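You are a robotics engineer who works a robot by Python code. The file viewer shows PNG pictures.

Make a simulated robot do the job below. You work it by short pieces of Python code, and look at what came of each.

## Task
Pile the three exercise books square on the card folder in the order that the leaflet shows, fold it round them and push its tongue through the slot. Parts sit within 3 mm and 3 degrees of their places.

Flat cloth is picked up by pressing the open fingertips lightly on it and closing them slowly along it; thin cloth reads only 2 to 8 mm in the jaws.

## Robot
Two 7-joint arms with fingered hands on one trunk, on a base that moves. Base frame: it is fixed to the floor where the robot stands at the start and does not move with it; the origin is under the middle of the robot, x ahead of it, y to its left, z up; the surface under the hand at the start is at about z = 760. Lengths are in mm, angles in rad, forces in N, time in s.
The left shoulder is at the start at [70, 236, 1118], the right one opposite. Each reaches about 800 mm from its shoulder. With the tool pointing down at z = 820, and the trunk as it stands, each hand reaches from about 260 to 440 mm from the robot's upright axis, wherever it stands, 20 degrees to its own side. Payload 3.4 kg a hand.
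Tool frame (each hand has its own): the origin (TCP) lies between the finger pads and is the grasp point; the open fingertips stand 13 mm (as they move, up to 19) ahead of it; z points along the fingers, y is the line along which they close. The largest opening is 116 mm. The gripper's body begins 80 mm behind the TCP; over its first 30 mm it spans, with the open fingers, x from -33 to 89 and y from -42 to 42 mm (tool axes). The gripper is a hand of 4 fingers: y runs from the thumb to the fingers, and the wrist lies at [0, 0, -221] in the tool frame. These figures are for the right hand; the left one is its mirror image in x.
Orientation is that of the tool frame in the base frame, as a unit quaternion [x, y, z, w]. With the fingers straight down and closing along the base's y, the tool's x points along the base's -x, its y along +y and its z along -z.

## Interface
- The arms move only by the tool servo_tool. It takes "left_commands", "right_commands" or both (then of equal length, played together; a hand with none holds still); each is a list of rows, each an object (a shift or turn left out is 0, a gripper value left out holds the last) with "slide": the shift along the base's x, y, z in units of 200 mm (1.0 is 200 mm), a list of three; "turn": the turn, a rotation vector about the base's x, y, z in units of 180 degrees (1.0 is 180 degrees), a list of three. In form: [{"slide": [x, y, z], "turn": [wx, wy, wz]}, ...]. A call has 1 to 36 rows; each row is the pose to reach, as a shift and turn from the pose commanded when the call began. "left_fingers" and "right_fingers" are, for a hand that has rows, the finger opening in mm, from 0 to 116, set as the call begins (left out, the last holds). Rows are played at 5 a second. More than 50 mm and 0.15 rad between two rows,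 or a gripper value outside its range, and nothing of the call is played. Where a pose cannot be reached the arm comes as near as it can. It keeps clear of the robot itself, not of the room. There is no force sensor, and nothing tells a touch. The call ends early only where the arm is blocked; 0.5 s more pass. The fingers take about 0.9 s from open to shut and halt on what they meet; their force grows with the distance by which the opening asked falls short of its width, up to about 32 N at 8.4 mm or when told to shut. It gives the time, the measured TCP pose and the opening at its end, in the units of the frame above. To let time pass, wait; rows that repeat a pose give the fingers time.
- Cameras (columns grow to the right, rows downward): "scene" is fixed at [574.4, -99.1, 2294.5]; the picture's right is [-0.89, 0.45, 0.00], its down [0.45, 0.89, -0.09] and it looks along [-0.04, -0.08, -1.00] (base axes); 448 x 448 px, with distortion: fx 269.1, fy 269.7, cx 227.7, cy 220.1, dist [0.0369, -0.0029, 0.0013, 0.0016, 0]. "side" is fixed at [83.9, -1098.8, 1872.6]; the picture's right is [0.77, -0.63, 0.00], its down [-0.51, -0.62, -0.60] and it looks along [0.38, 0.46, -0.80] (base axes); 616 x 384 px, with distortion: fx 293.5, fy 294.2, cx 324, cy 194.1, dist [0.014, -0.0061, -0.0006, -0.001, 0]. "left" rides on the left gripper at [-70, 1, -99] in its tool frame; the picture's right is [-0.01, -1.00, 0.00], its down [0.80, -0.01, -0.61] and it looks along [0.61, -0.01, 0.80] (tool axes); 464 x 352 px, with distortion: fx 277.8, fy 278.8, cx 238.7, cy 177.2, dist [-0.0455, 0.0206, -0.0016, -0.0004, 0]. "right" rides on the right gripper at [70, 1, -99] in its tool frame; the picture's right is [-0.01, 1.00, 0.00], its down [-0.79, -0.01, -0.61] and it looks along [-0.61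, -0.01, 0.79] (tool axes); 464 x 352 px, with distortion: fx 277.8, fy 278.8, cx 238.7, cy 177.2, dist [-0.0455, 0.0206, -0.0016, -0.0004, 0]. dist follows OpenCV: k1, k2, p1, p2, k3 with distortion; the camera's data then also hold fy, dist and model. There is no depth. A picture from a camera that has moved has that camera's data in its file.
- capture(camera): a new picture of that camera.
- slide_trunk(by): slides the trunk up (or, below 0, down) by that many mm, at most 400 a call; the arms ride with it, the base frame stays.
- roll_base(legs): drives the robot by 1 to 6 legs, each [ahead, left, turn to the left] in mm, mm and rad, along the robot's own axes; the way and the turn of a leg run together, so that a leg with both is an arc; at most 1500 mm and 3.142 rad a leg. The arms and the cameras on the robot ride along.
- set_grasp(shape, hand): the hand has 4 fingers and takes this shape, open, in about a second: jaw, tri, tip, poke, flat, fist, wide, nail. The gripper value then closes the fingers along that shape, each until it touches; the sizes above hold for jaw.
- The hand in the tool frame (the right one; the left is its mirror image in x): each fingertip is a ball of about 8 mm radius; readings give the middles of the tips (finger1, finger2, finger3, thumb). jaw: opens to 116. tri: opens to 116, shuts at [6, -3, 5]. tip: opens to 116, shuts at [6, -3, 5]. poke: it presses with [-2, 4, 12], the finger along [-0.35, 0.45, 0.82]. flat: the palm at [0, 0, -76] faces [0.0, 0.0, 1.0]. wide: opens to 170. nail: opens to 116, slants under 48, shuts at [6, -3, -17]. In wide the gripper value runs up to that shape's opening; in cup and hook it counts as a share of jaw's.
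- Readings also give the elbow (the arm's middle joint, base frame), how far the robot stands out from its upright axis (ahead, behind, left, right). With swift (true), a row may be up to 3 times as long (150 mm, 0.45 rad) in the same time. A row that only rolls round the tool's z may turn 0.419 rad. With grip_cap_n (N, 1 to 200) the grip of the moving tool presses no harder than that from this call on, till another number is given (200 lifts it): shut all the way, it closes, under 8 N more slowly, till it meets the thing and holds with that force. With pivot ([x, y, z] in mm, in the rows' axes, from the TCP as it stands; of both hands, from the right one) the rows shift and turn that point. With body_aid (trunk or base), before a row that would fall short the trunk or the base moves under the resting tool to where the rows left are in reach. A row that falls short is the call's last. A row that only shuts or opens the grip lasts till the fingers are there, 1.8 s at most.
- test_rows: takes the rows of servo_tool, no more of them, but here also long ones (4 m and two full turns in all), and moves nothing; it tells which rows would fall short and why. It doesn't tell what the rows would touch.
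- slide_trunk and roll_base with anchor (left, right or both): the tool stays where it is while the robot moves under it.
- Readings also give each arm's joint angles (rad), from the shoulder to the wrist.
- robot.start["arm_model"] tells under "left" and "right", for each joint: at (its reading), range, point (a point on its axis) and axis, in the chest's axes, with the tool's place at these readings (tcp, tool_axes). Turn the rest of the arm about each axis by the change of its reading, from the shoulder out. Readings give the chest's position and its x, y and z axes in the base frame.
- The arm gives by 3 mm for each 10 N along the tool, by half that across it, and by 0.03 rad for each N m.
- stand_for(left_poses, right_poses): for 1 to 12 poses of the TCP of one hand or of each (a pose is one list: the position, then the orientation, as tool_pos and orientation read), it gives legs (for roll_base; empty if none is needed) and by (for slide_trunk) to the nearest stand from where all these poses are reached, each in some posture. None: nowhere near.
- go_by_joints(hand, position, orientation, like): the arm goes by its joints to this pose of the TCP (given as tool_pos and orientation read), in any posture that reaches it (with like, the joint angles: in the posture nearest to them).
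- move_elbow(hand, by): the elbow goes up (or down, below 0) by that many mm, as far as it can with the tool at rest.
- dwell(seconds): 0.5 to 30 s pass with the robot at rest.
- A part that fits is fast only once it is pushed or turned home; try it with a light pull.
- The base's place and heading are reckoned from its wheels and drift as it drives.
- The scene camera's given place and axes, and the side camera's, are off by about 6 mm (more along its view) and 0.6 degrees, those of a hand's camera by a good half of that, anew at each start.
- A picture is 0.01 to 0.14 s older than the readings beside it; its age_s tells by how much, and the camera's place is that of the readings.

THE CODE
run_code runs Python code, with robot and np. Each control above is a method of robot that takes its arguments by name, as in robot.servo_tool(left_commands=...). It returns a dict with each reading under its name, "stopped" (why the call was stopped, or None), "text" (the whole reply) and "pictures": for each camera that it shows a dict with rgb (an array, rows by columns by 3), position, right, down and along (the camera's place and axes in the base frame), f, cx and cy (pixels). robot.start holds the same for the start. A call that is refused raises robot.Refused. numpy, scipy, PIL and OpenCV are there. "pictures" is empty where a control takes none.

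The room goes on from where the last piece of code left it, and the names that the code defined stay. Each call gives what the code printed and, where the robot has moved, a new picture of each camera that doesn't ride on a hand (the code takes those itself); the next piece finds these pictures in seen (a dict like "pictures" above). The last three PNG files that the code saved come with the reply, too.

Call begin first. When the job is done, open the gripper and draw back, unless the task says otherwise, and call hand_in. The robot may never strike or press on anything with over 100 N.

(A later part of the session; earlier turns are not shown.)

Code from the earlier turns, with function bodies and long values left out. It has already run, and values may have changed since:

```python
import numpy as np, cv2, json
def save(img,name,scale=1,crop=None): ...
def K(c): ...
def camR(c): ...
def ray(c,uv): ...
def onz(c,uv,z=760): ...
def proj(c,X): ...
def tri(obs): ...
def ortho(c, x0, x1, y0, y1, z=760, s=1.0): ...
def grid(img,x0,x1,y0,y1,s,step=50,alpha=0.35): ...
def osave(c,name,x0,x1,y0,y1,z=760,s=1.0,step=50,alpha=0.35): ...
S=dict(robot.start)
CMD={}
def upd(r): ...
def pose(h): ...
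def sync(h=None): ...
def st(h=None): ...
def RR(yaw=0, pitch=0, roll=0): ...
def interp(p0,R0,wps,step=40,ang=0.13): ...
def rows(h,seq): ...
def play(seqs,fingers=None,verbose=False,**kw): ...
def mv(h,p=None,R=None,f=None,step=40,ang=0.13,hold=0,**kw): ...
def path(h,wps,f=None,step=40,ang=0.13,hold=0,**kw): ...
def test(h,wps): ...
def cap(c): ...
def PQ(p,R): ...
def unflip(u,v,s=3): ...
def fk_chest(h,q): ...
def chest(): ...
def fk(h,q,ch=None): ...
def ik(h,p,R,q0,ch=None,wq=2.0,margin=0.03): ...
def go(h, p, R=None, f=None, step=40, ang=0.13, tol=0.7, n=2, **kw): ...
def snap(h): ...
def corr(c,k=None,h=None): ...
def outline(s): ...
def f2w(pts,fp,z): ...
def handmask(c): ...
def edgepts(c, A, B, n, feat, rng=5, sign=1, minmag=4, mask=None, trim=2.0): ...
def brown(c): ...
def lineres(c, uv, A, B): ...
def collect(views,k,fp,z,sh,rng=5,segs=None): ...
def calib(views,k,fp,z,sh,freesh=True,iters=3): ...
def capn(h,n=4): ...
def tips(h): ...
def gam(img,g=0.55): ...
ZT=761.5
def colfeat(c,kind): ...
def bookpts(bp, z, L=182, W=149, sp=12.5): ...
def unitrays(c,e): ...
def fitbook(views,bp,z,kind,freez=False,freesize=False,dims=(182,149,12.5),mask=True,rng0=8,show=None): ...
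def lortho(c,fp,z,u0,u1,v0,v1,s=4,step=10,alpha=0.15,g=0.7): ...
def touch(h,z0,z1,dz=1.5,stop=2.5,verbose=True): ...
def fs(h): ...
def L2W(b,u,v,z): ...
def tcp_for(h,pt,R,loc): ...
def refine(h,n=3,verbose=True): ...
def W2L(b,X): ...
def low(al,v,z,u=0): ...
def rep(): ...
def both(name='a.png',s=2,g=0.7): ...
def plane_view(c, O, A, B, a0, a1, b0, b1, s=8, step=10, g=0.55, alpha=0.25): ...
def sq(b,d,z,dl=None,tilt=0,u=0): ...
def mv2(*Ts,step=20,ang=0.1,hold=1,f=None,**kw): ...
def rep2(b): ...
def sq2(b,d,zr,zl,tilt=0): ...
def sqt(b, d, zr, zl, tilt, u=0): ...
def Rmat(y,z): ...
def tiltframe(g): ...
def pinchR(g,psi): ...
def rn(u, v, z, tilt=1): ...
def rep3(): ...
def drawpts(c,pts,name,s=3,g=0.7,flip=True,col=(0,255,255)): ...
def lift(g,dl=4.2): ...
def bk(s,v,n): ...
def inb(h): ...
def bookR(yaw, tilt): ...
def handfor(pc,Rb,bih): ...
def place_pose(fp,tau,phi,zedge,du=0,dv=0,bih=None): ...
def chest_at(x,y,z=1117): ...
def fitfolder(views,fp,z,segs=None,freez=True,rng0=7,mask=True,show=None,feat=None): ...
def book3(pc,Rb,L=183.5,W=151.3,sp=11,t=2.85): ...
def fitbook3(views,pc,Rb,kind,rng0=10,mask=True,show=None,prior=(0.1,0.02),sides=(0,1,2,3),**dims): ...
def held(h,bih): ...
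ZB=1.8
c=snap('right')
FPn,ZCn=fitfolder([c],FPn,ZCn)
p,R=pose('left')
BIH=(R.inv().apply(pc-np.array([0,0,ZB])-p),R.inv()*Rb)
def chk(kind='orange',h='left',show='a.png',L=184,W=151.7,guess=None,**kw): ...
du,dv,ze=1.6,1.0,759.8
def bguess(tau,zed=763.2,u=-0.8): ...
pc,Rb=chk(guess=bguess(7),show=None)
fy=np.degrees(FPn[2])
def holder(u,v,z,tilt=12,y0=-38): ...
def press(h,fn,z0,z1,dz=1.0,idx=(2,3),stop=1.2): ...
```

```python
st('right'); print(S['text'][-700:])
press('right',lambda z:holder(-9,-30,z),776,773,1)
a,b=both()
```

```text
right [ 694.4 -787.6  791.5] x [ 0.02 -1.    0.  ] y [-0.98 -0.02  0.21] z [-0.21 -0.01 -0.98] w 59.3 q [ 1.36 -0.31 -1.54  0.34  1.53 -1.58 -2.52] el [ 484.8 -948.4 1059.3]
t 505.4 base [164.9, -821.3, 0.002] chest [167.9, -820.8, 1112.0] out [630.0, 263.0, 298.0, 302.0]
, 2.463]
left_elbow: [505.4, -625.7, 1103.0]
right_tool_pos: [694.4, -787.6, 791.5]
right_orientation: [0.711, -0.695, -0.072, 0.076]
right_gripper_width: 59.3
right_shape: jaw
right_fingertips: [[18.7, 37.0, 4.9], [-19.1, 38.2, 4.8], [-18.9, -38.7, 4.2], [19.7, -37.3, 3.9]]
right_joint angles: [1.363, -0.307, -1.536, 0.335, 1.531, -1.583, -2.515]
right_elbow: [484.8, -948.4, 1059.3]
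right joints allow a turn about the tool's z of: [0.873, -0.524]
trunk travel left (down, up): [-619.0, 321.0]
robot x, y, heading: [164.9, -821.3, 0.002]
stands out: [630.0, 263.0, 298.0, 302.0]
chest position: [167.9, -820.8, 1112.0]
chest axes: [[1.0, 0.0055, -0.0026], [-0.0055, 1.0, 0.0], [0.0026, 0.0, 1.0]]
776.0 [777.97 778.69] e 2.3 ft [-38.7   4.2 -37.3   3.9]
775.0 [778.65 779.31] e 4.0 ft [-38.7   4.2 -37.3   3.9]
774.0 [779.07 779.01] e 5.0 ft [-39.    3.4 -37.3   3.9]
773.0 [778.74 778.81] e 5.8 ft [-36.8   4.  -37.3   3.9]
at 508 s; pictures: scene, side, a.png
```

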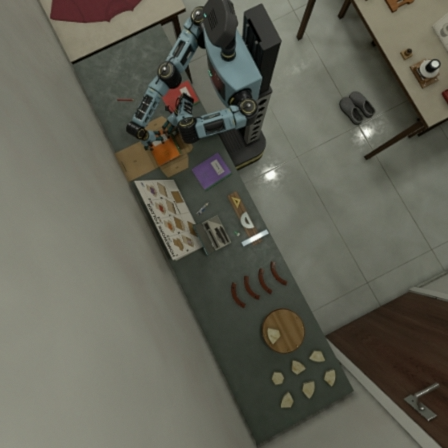

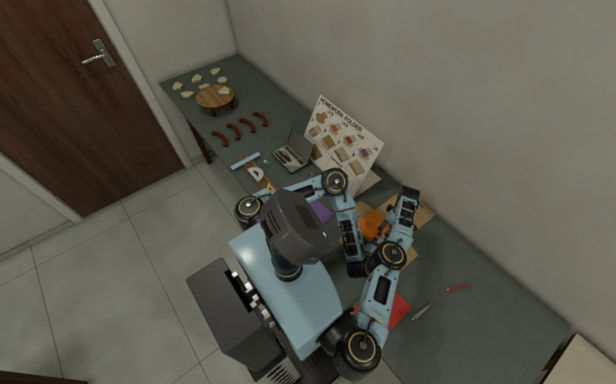

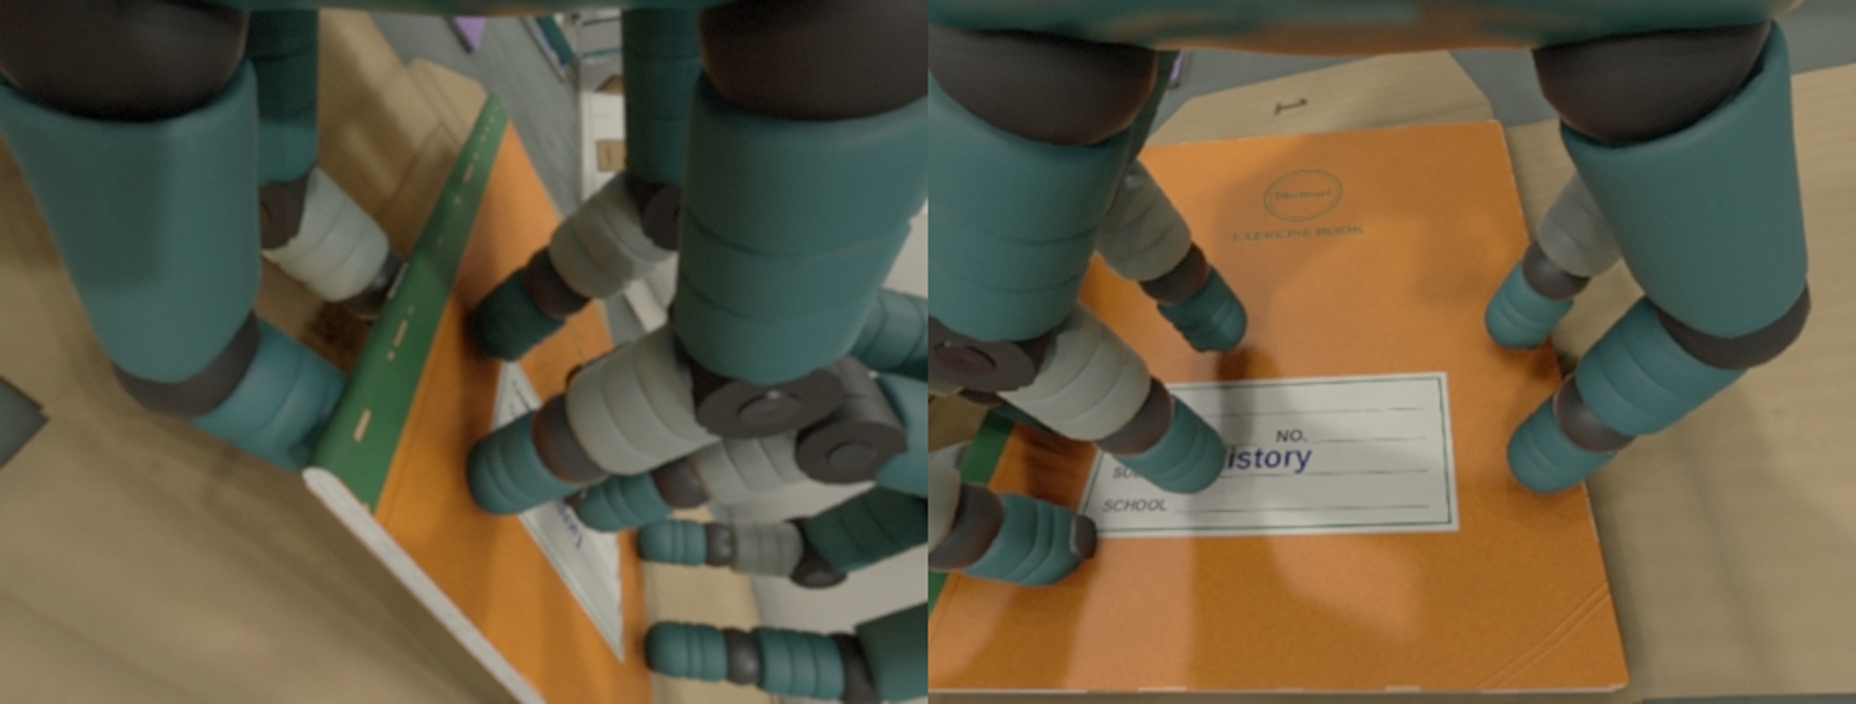

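```python
mv('right',*holder(-9,-30,774.3),step=4,hold=0)
p,R=CMD['left']; ex=np.array([np.cos(FPn[2]),np.sin(FPn[2]),0])
mv('left',p+np.array([0,0,3.0]),f=12,hold=3,grip_cap_n=200); fs('left')
p,R=CMD['left']
mv('left',p-18*ex,step=3,hold=0); fs('left')
a=snap('left')
mv('left',p-48*ex,step=3,hold=1); fs('left')
b=snap('left'); c=snap('right')
save(gam(np.hstack([q['rgb'][::-1,::-1] for q in (a,b,c)]),0.7),'a.png',1.4)
```

```text
left tcp [ 613.7 -806.7  784.5] cmd [ 614.34 -807.32  784.23] w 11.5 tipz [790.37 792.31 771.7  769.54] ft [ 10.4   3.5  13.2   4.2 -12.9   4.5 -15.1   4.9]
left tcp [ 596.7 -808.1  784.1] cmd [ 596.34 -807.67  784.23] w 10.9 tipz [789.99 791.82 771.26 769.78] ft [ 10.4   3.5  13.2   4.2 -12.9   4.5 -14.2   5.1]
left tcp [ 566.2 -807.3  785.2] cmd [ 566.35 -808.27  784.23] w 11.1 tipz [793.09 792.92 771.28 770.88] ft [ 14.4   5.3  13.2   4.2 -14.2   4.6 -14.2   5.1]
at 515 s; pictures: scene, side, a.png
```

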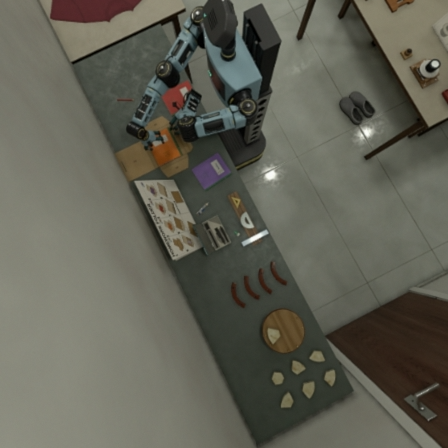

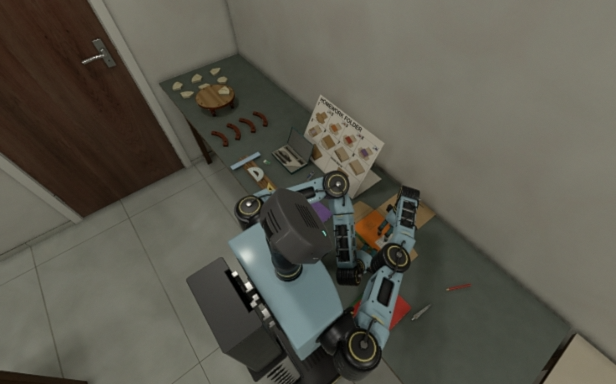

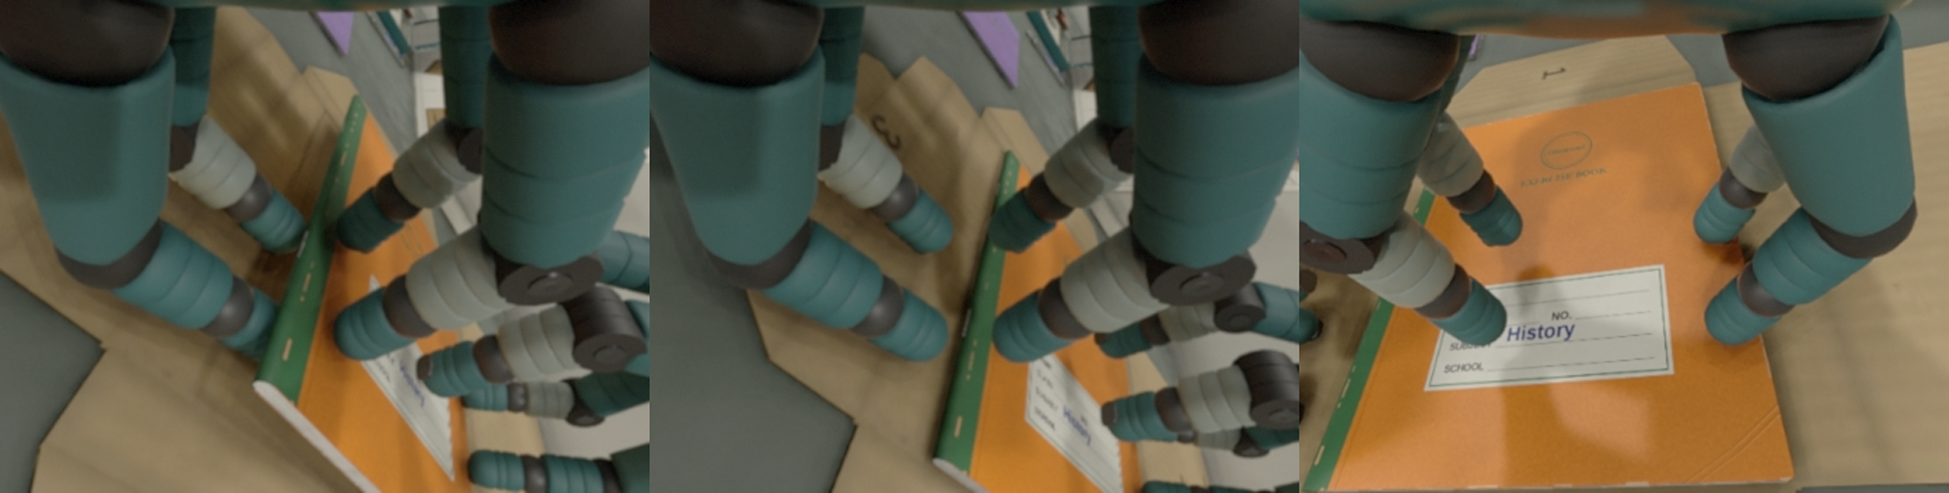

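```python
p,R=CMD['left']
mv('right',*holder(-9,-30,800),step=6,hold=0)
mv('left',p+np.array([-10,60,110]),step=25,hold=0)
upd(robot.set_grasp(shape='wide',hand='right'))
go('right',[680,-880,900],RR(92,0),n=0)
def measure(kind,k,views=None,show='a.png',L=184,W=151.7,flip=False,fz=False):
    global FPn,ZCn
    views=views or [snap('right')]
    FPn,ZCn=fitfolder(views,FPn,ZCn)
    ctr=f2w([(-76.3,0)],FPn,0)[0]
    bp,z,dm=fitbook(views,np.array([ctr[0],ctr[1],FPn[2]+(-1 if flip else 1)*np.pi/2]),ZCn+5.9*k,kind,fz,True,dims=(L,W,11),rng0=7,show=show)
    l=W2L(FPn,[[bp[0],bp[1],0]])[0]
    print('==> centre u %.1f v %.1f (aim -76.3, 0), turn %.2f deg'%(l[0],l[1],(np.degrees(bp[2]-FPn[2])%180)-90)); return bp
bp=measure('orange',1)
```

```text
folder [ 740.51 -753.78] yaw 1.42 z 763.85 n 188 med 0.09
book [ 664.97 -756.78] yaw 91.28 z 769.75 dims [182.38 151.12] n [25, 25, 25, 25] med 0.05
==> centre u -75.6 v -1.1 (aim -76.3, 0), turn -0.14 deg
at 522 s; pictures: scene, side, a.png
```

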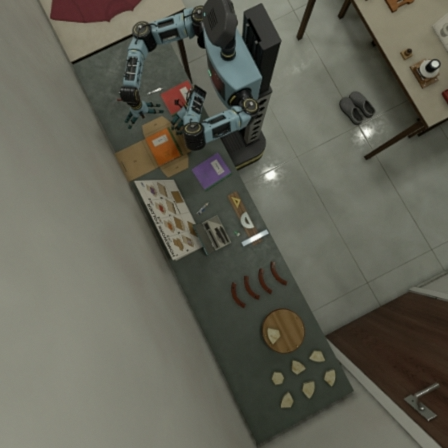

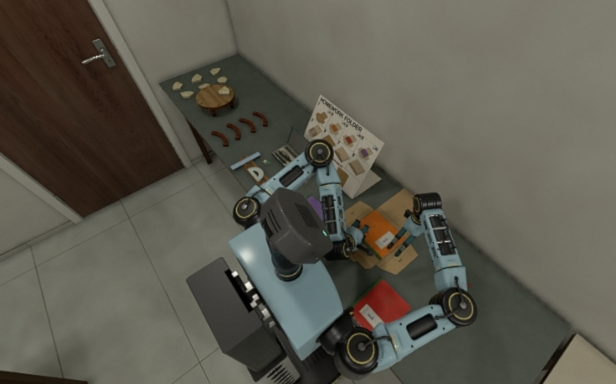

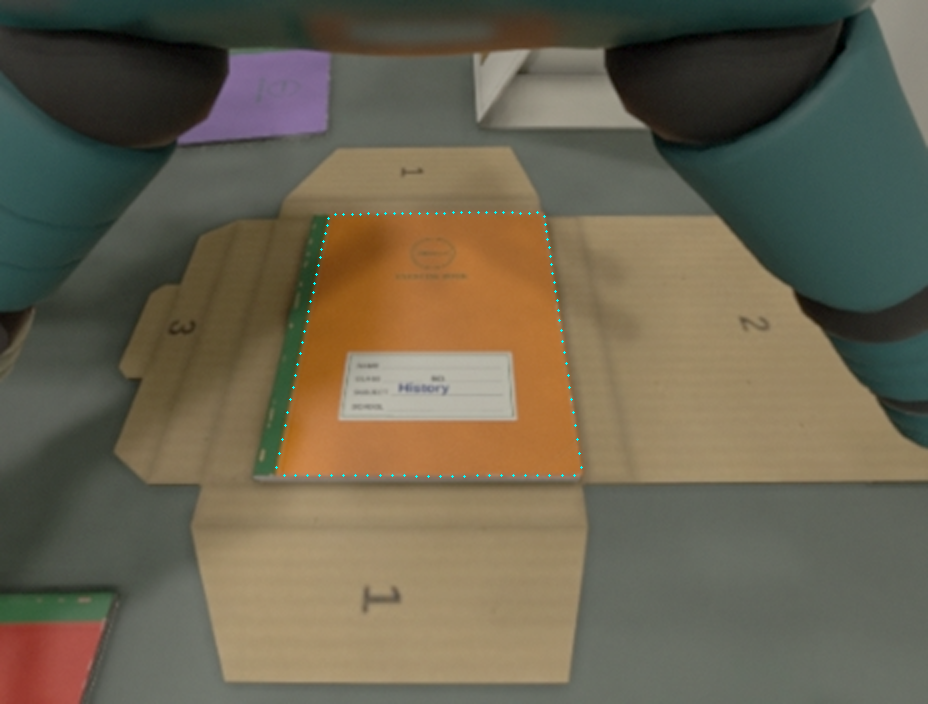

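```python
mv('left',[600,-660,960],RR(120,0),step=30,hold=0)
mv('right',[620,-1000,960],RR(45,0),step=30,hold=0)
r=upd(robot.roll_base(legs=[[-280,-60,0.022]])); sync(); st()
go('right',[420,-975,950],RR(0,0),n=0)
c=snap('right'); osave(corr(c),'a.png',280,700,-1200,-750,765,2.6,50,0.25); Rd1=c
```

```text
!! off left [-33.3 -74.8 -56.1] 140.0
time: 523.1
left_tool_pos: [566.7, -734.8, 903.9]
left_orientation: [0.719, 0.561, 0.333, 0.239]
left_gripper_width: 11.2
left_shape: jaw
left_fingertips: [[-18.6, 14.4, 5.3], [18.7, 13.2, 4.2], [18.8, -14.2, 4.6], [-18.7, -14.2, 5.1]]
left_joint angles: [2.033, 0.407, -2.168, 2.513, 0.775, -1.491, 1.998]
left_elbow: [473.9, -498.0, 1218.2]
left hand out of reach, approached as far as the arm can: row 5 (row 5: joint 4 at its end (1 is at the shoulder); short by 7.0 mm and 0.14 rad)
right_tool_pos: [680.3, -882.5, 901.7]
right_orientation: [0.717, -0.697, -0.001, 0.003]
right_gripper_width: 17
left [ 281.3 -792.3  905.2] x [0.13 0.97 0.21] y [ 0.65 -0.24  0.72] z [ 0.75  0.05 -0.67] w 11.2 q [ 2.06  0.4  -2.17  2.52  0.79 -1.48  2.  ] el [ 184.8 -557.8 1222. ]
right [  338.8 -1058.2   961.2] x [-0.69 -0.72  0.  ] y [-0.72  0.69  0.  ] z [-0.  0. -1.] w 170.1 q [ 1.52  0.83 -1.29  1.86  1.61 -1.82 -1.32] el [  163.4 -1296.9  1109. ]
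t 527.7 base [-121.2, -889.4, 0.021] chest [-114.7, -885.9, 1112.9] out [546.0, 263.0, 396.0, 491.0]
at 530 s; pictures: scene, side, a.png
```

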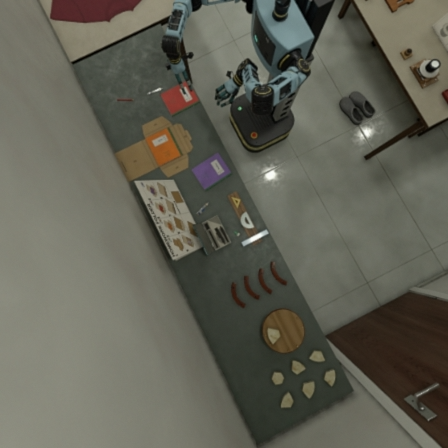

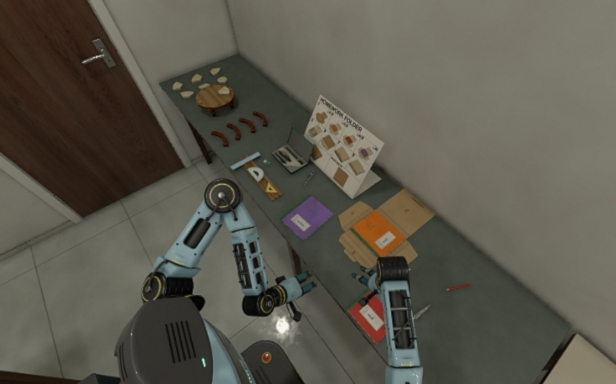

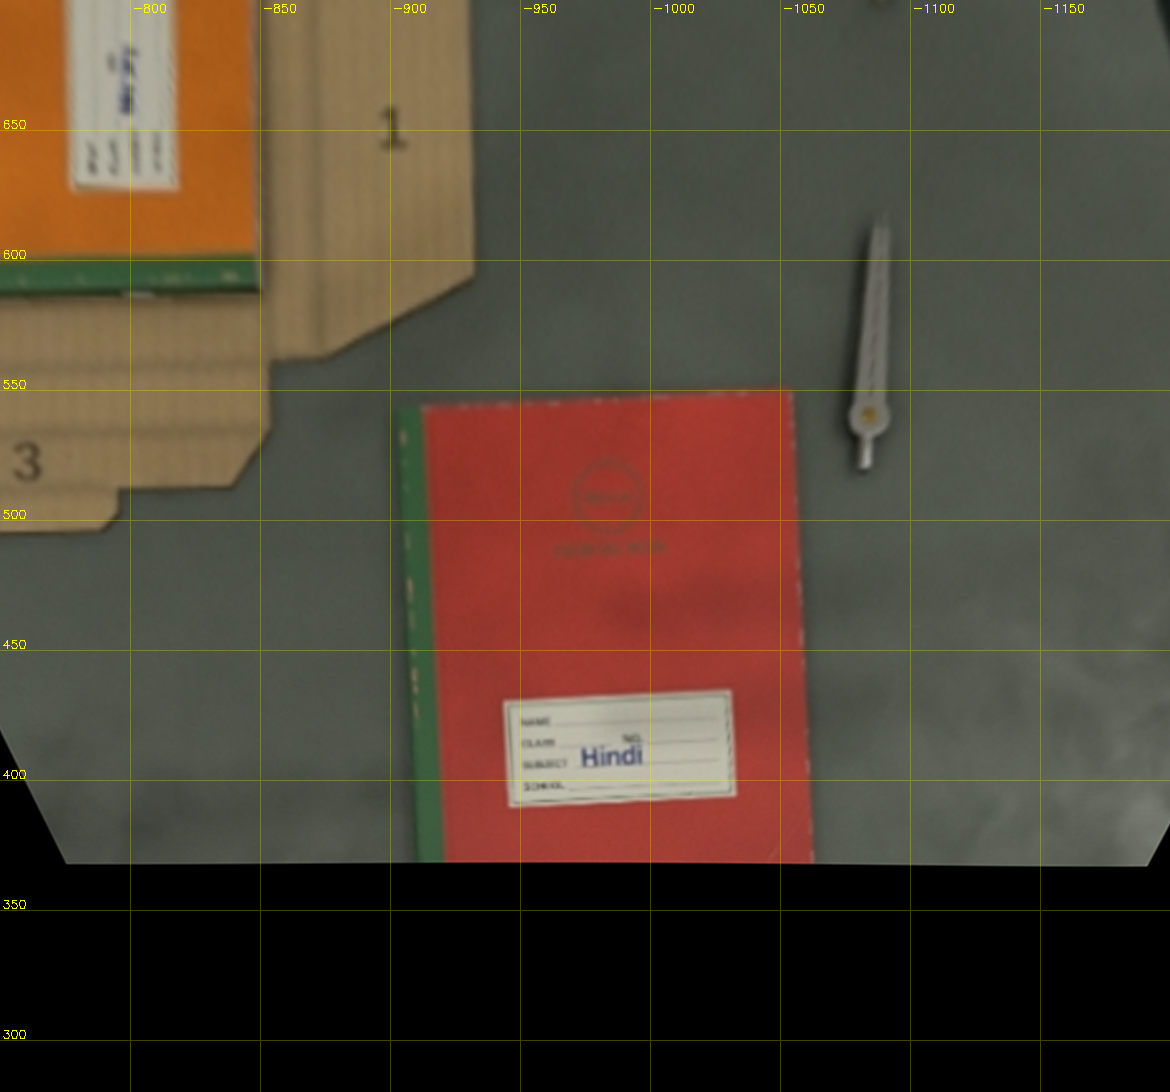

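```python
go('right',[350,-975,950],RR(0,0),n=0); c=snap('right')
bp,z,dm=fitbook([Rd1,c],np.array([456,-983,np.radians(2.6)]),769,'red',True,True,dims=(182.5,151,11),show='b.png')
osave(corr(c),'a.png',280,600,-1200,-750,ZT+0.3,2.6,50,0.25)
cc=corr(c); lum=colfeat(cc,'lum')
def frontedge(cc,x,y0,y1,z=761.8):
    e=edgepts(cc,np.array([x,y0,z]),np.array([x,y1,z]),30,colfeat(cc,'lum'),14,0,5,None)
    X=onz(cc,e,z); k=np.polyfit(X[:,1],X[:,0],1); r=X[:,0]-np.polyval(k,X[:,1]); ok=np.abs(r)<max(1,2*np.median(np.abs(r))); k=np.polyfit(X[ok,1],X[ok,0],1)
    print('edge',np.polyval(k,[y0,y1]),np.degrees(-k[0]),ok.sum()); return k
rb=bp.copy()
```

```text
book [ 457.18 -982.21] yaw 2.7 z 758.06 dims [188.87 156.02] n [25, 24, 23, 25, 25, 25, 25] med 0.16
at 531 s; pictures: scene, side, b.png, a.png
```

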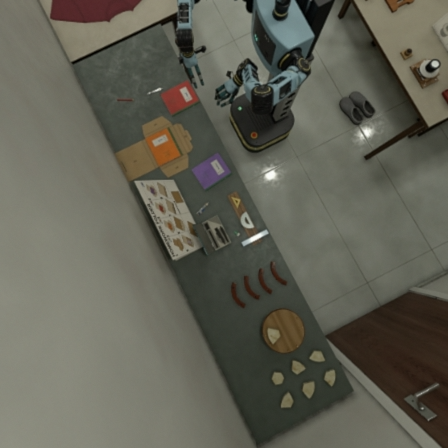

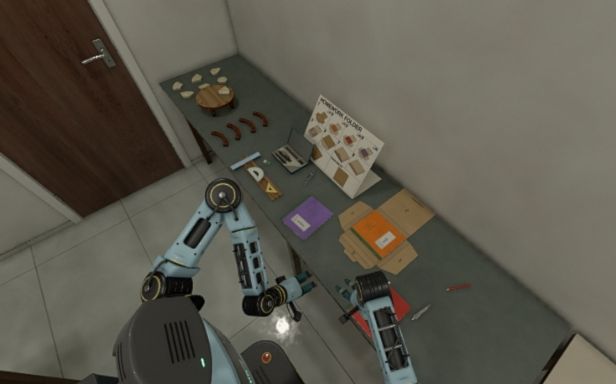

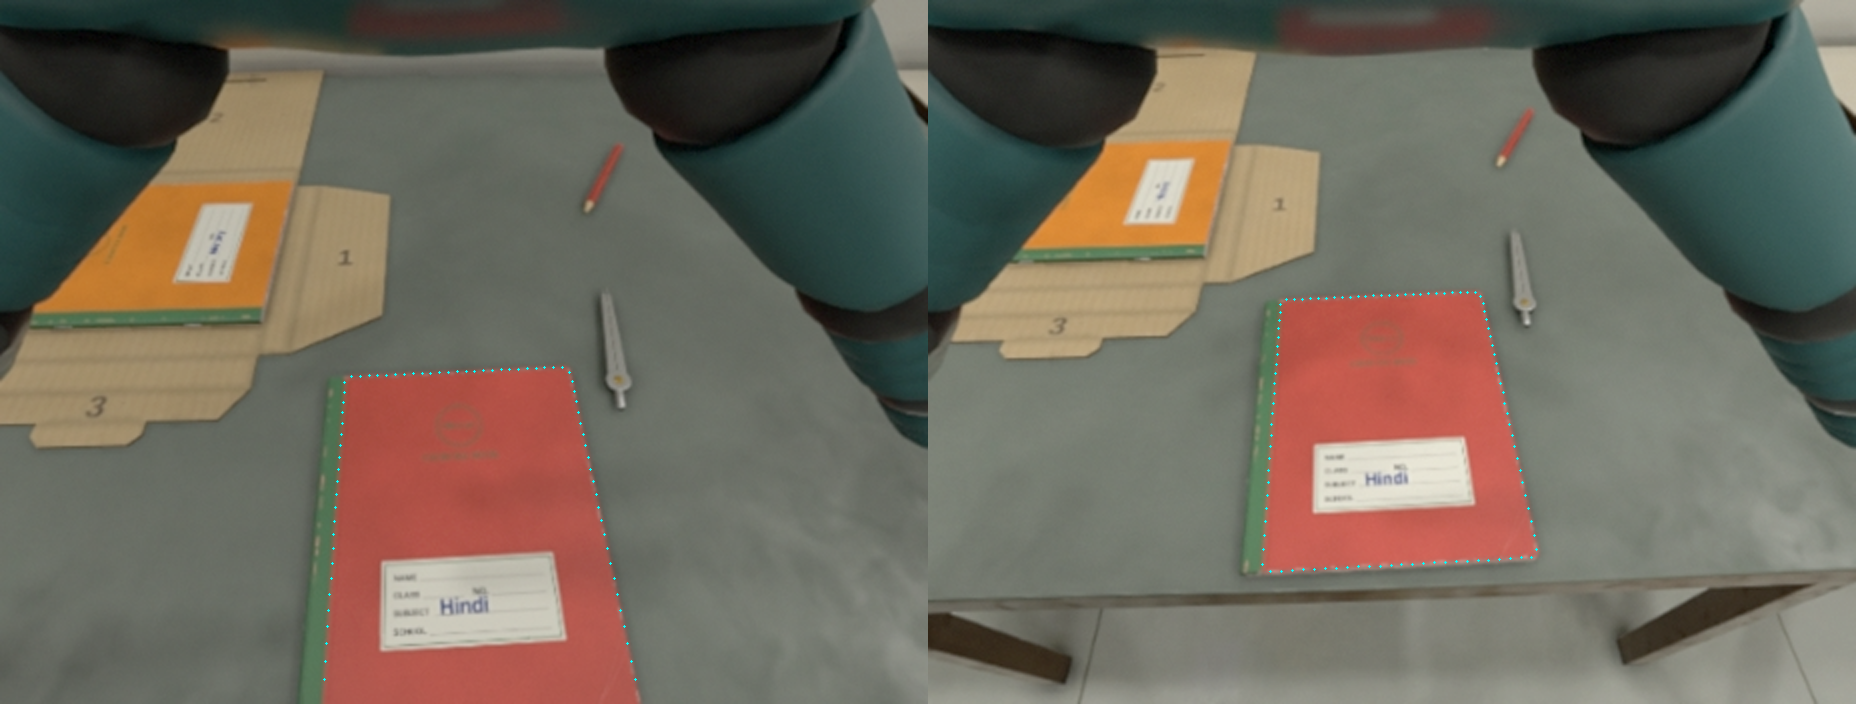

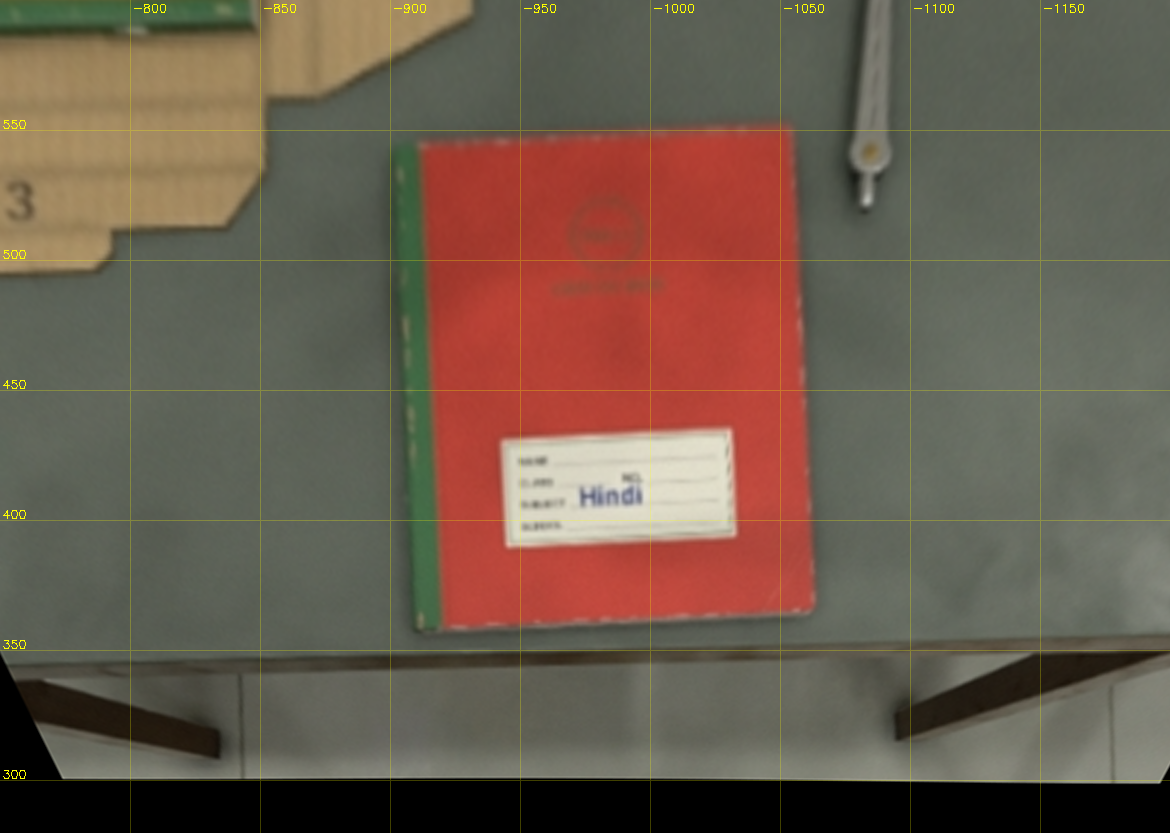

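```python
rb,z,dm=fitbook([c],rb,767.6,'red',False,True,dims=(182.5,151,11))
ke=frontedge(cc,350,-850,-1120)
upd(robot.set_grasp(shape='jaw',hand='right'))
def endpush(h,b,u,z,v=0):
    y=np.degrees(b[2])
    if h=='right': R=RR(y,8); loc=[19,0,5]
    else: R=RR(180+y,-8); loc=[-19,0,5]
    return L2W(b,u,v,z)-R.apply(loc),R
mv('right',*endpush('right',rb,108,830),f=60,step=30,hold=2)
mv('right',*endpush('right',rb,108,785),step=15,hold=2); refine('right')
mv('right',*endpush('right',rb,106,769.5),step=5,hold=1); fs('right')
xe=np.polyval(ke,rb[1]); rb2=np.array([xe+24,rb[1]-2,np.radians(1.5)])
mv('right',*endpush('right',rb2,98.7,769.3),step=5,hold=1); fs('right')
mv('right',*endpush('right',rb2,110,800),step=10,hold=0)
go('right',[330,-1000,930],RR(0,0),f=116,n=0); c=snap('right')
rb,z,dm=fitbook([c],rb2,767.6,'red',False,True,dims=(182.5,151,11),mask=False,show='a.png')
ke=frontedge(corr(c),350,-780,-890); ke2=frontedge(corr(c),352,-1075,-1180)
```

```text
book [ 451.45 -981.67] yaw 2.71 z 767.6 dims [182.85 151.39] n [25, 25, 25, 25] med 0.05
edge [345.17 354.53] 1.9867246166052084 19
!! off right [-29.73   0.79  16.8 ] 1.5
time: 534.0
left_tool_pos: [281.0, -791.8, 905.3]
left_orientation: [0.712, 0.57, 0.335, 0.236]
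left_gripper_width: 11.2
left_shape: jaw
left_fingertips: [[-18.6, 14.4, 5.3], [18.7, 13.2, 4.2], [18.8, -14.2, 4.6], [-18.7, -14.2, 5.1]]
left_joint angles: [2.065, 0.403, -2.164, 2.519, 0.801, -1.478, 2.002]
left_elbow: [181.6, -556.8, 1220.9]
right_tool_pos: [547.7, -974.9, 854.4]
right_orientation: [-0.02, 0.998, 0.002, 0.057]
right_gripper_width: 59.6
right_shape: jaw
right_fingertips: [[19.0, 36.8, 5.2], [-18.3, 37.4, 3.2], [-19.2, -37.5, 4.7], [19.0, -37.6, 4.8]]
right_joint angles: [1.489, -
!! off right [-29.73   0.79  57.2 ] 1.3
time: 534.7
left_tool_pos: [280.4, -792.1, 905.2]
left_orientation: [0.712, 0.57, 0.335, 0.236]
left_gripper_width: 11.2
left_shape: jaw
left_fingertips: [[-18.6, 14.4, 5.3], [18.7, 13.2, 4.2], [18.8, -14.2, 4.6], [-18.7, -14.2, 5.1]]
left_joint angles: [2.065, 0.405, -2.164, 2.519, 0.801, -1.478, 2.002]
left_elbow: [181.6, -556.8, 1220.9]
right_tool_pos: [547.7, -974.9, 849.8]
right_orientation: [-0.019, 0.998, 0.001, 0.059]
right_gripper_width: 59.6
right_shape: jaw
right_fingertips: [[19.0, 36.8, 5.2], [-18.3, 37.4, 3.2], [-19.2, -37.5, 4.7], [19.0, -37.6, 4.8]]
right_joint angles: [1.482, 
offset [-0.97  0.63  0.63] sd [0.19 0.45 0.05] rot [-0.01  0.23  0.04]
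!! off right [-28.63   0.29  69.2 ] 1.2
time: 537.8
left_tool_pos: [280.4, -792.0, 905.2]
left_orientation: [0.712, 0.57, 0.335, 0.236]
left_gripper_width: 11.2
left_shape: jaw
left_fingertips: [[-18.6, 14.4, 5.3], [18.7, 13.2, 4.2], [18.8, -14.2, 4.6], [-18.7, -14.2, 5.1]]
left_joint angles: [2.059, 0.401, -2.168, 2.517, 0.796, -1.48, 2.005]
left_elbow: [181.7, -554.7, 1222.9]
right_tool_pos: [546.8, -975.5, 846.3]
right_orientation: [-0.019, 0.998, 0.003, 0.06]
right_gripper_width: 59.6
right_shape: jaw
right_fingertips: [[19.0, 36.8, 5.2], [-18.3, 37.4, 3.2], [-19.2, -37.5, 4.7], [19.0, -37.6, 4.8]]
right_joint angles: [1.47, -0.
right tcp [ 546.8 -975.5  846.3] cmd [ 546.8 -975.5  846.3] w 59.6 tipz [839.   845.46 843.8  839.12] ft [ 36.8   5.2  37.4   3.2 -37.5   4.7 -37.6   4.8]
right tcp [ 489.4 -981.2  781.6] cmd [ 490.51 -980.61  776.9 ] w 59.6 tipz [774.24 780.83 779.94 774.26] ft [ 37.8   4.5  37.4   3.2 -37.5   4.7 -38.    5.1]
book [ 390.31 -984.88] yaw 2.72 z 767.6 dims [182.5  150.78] n [8, 17, 17] med 0.04
edge [349.42 340.86] -4.457940908211677 24
edge [354.54 345.01] -5.2003997407594165 25
at 545 s; pictures: scene, side, a.png
```

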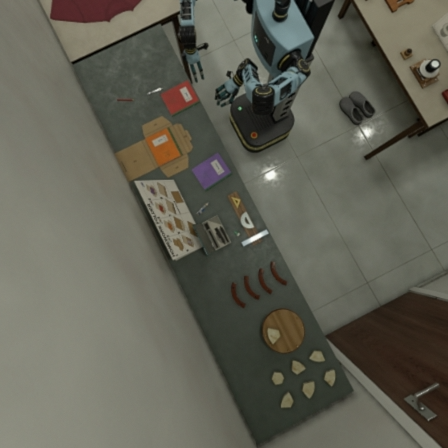

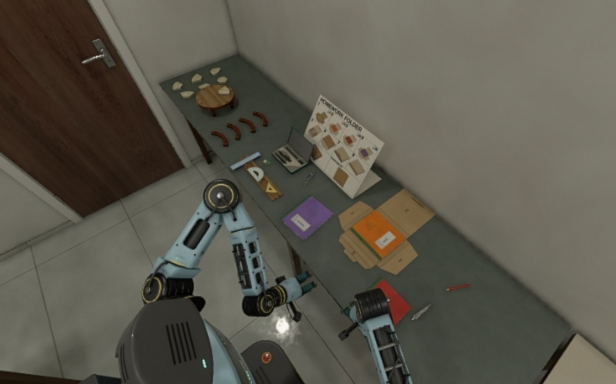

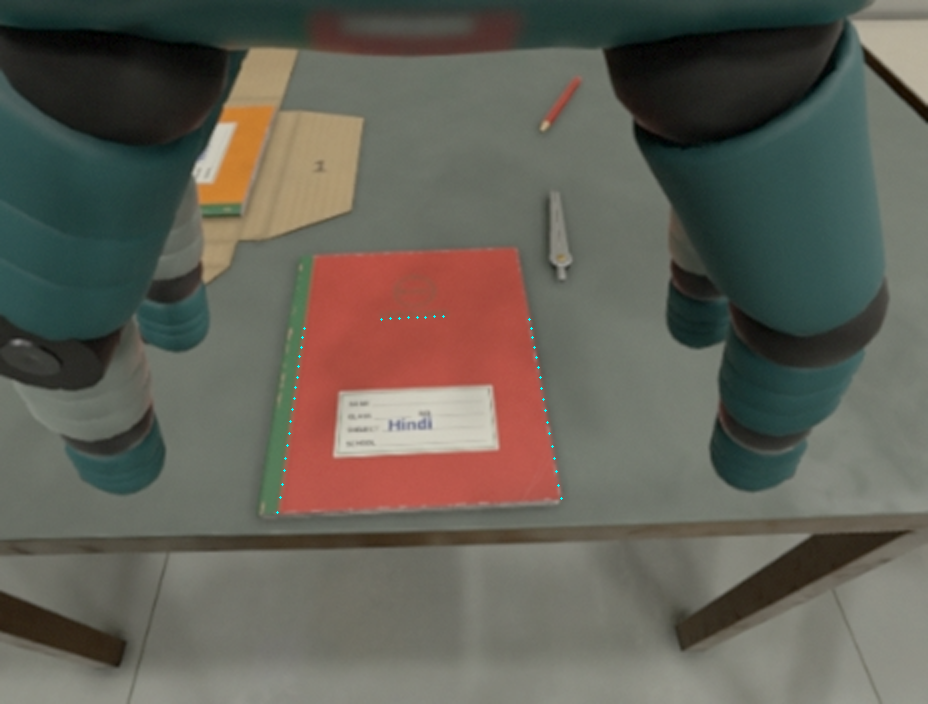

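```python
class Short(Exception): pass
def play(seqs,fingers=None,verbose=False,tol=8,**kw):
    n=max(len(s) for s in seqs.values())
    seqs={h:s+[s[-1]]*(n-len(s)) for h,s in seqs.items()}
    for i in range(0,n,36):
        a={}
        for h,s in seqs.items():
            a[h+'_commands']=rows(h,s[i:i+36])
            if fingers and fingers.get(h) is not None: a[h+'_fingers']=float(fingers[h])
        r=upd(robot.servo_tool(**a,**kw))
        if verbose: print(r['text'])
        msg=[l for l in r['text'].split('\n') if 'out of reach' in l or 'blocked' in l]
        bad=bool(msg) or bool(r.get('stopped'))
        for h,s in seqs.items():
            CMD[h]=s[i:i+36][-1]
            p,R=pose(h)
            e=p-CMD[h][0]; ea=np.degrees((R*CMD[h][1].inv()).magnitude())
            if np.linalg.norm(e)>tol or ea>4:
                print('!! off',h,e,round(ea,1)); bad=True
        if bad:
            print(msg,r.get('stopped'))
            if msg or r.get('stopped'):
                for h in seqs: sync(h)
            raise Short(str(msg))
    return r
r=upd(robot.roll_base(legs=[[120,0,0]])); sync()
go('right',[370,-990,930],RR(0,0),n=0); c=snap('right')
rb,z,dm=fitbook([c],np.array([451.5,-981.7,np.radians(2.7)]),767.6,'red',False,True,dims=(182.5,151,11),mask=False,show='a.png')
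def frontedge(cc,x,y0,y1,z=761.8,rng=5):
    e=edgepts(cc,np.array([x,y0,z]),np.array([x-(y1-y0)*0.026,y1,z]),30,cc['rgb'][...,2].astype(float),rng,0,3,None)
    X=onz(cc,e,z); k=np.polyfit(X[:,1],X[:,0],1); r=X[:,0]-np.polyval(k,X[:,1]); ok=np.abs(r)<max(0.5,2*np.median(np.abs(r))); k=np.polyfit(X[ok,1],X[ok,0],1)
    print('edge',np.polyval(k,[y0,y1]),np.degrees(-k[0]),ok.sum()); return k
osave(corr(c),'b.png',280,600,-1200,-750,761.8,2.6,50,0.25)
test('right',[endpush('right',rb,108,830),endpush('right',rb,106,769.5)])
```

```text
book [ 453.56 -982.56] yaw 2.77 z 767.6 dims [182.   150.59] n [25, 25, 25, 25] med 0.05
every row is in reach
right fingertips at the last pose, as now bent (base frame): [[553.0, -913.0, 771.0], [591.0, -911.0, 776.0], [597.0, -1043.0, 776.0], [559.0, -1045.0, 771.0]]
at 547 s; pictures: scene, side, a.png, b.png
```

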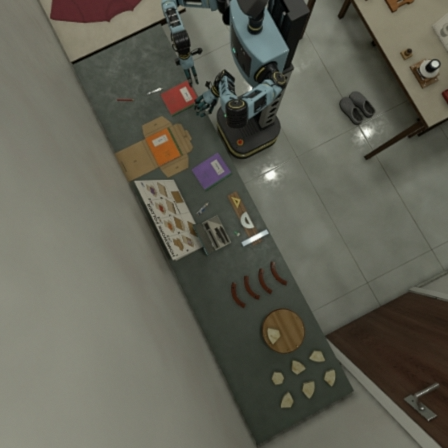

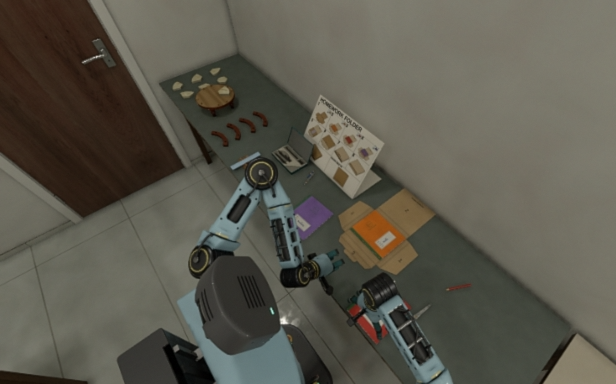

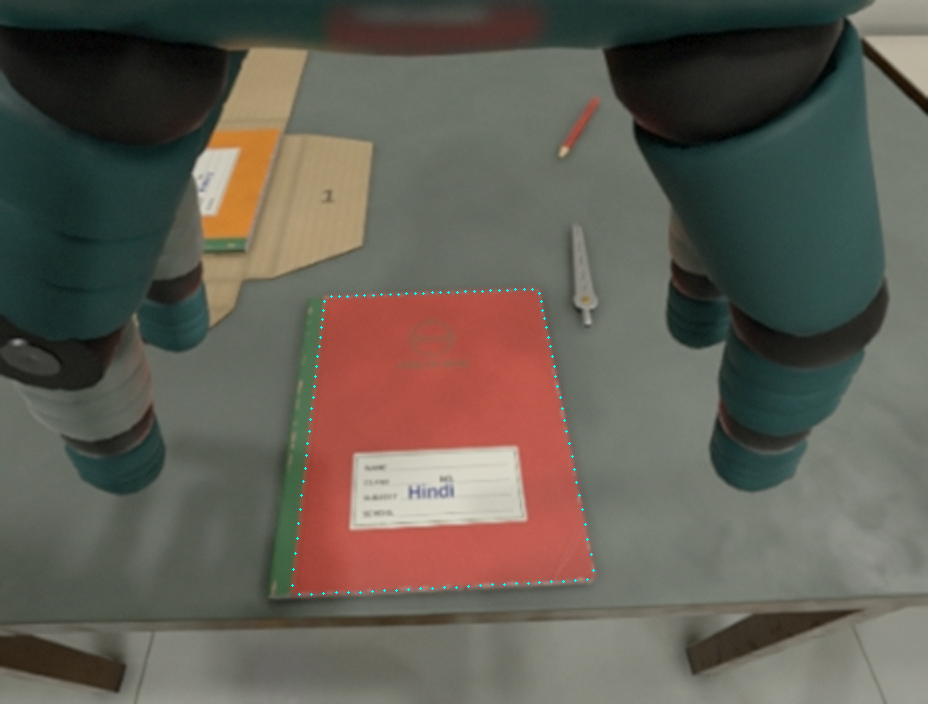

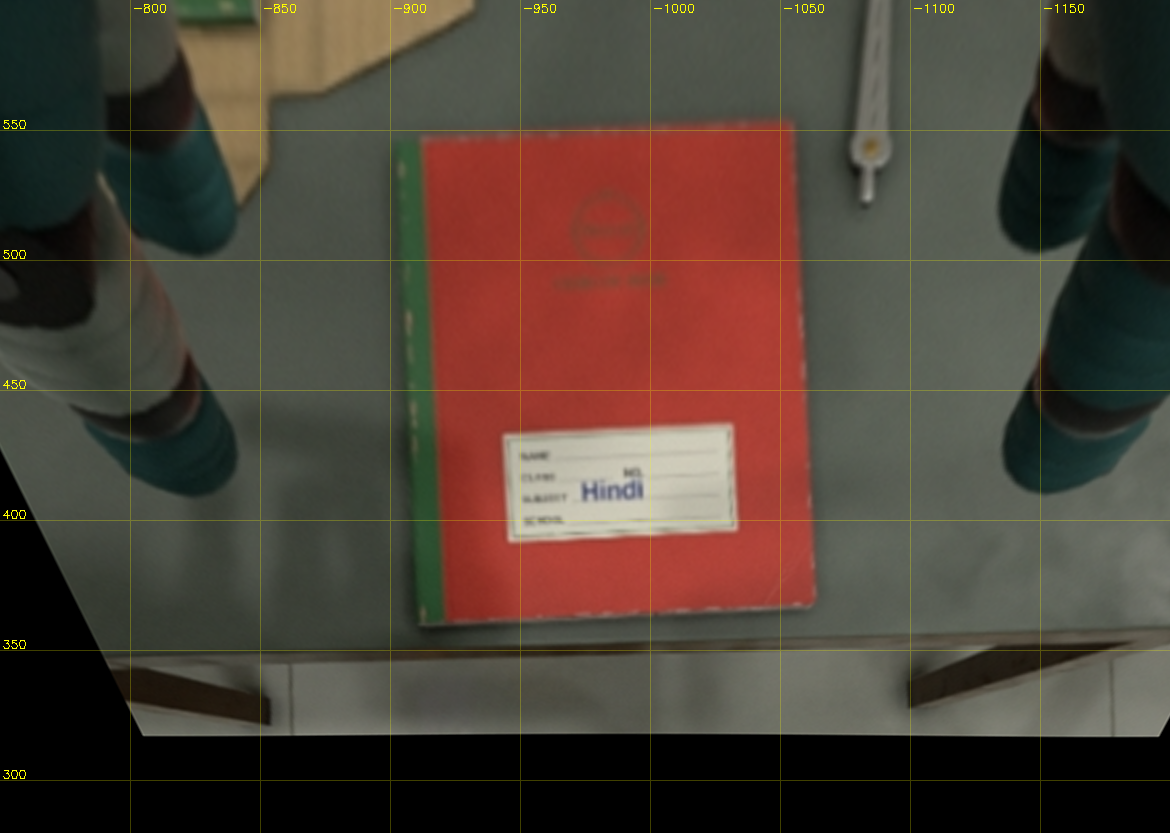

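```python
mv('right',*endpush('right',rb,108,830),f=60,step=30,hold=2)
mv('right',*endpush('right',rb,108,785),step=15,hold=2); refine('right')
mv('right',*endpush('right',rb,106,769.5),step=5,hold=1); fs('right')
xe=352.; rb2=np.array([xe+25,rb[1]-2,np.radians(1.5)])
mv('right',*endpush('right',rb2,98.7,769.0),step=5,hold=1); fs('right')
mv('right',*endpush('right',rb2,110,800),step=10,hold=0)
go('right',[320,-1000,930],RR(0,-5),f=116,n=0); c=snap('right')
rb,z,dm=fitbook([c],rb2,767.6,'red',False,True,dims=(182.5,151,11),mask=False,show='a.png')
osave(corr(c),'b.png',250,600,-1200,-750,761.8,2.6,50,0.25)
```

```text
offset [-3.8  -0.59  3.04] sd [0.12 0.05 0.38] rot [-0.18 -0.04 -0.14]
right tcp [ 577.2 -976.4  775.8] cmd [ 577.53 -976.57  777.1 ] w 59.7 tipz [768.1  773.71 773.77 768.64] ft [ 37.8   4.9  37.4   4.7 -37.8   4.8 -37.6   4.6]
right tcp [ 494.  -982.1  775.9] cmd [ 493.78 -981.5   776.6 ] w 59.7 tipz [769.12 773.93 773.9  768.41] ft [ 37.1   4.   37.4   4.7 -37.8   4.8 -38.    5. ]
book [ 378.1  -984.52] yaw 1.73 z 767.6 dims [181.94 150.67] n [25, 25, 25, 25] med 0.06
at 561 s; pictures: scene, side, a.png, b.png
```

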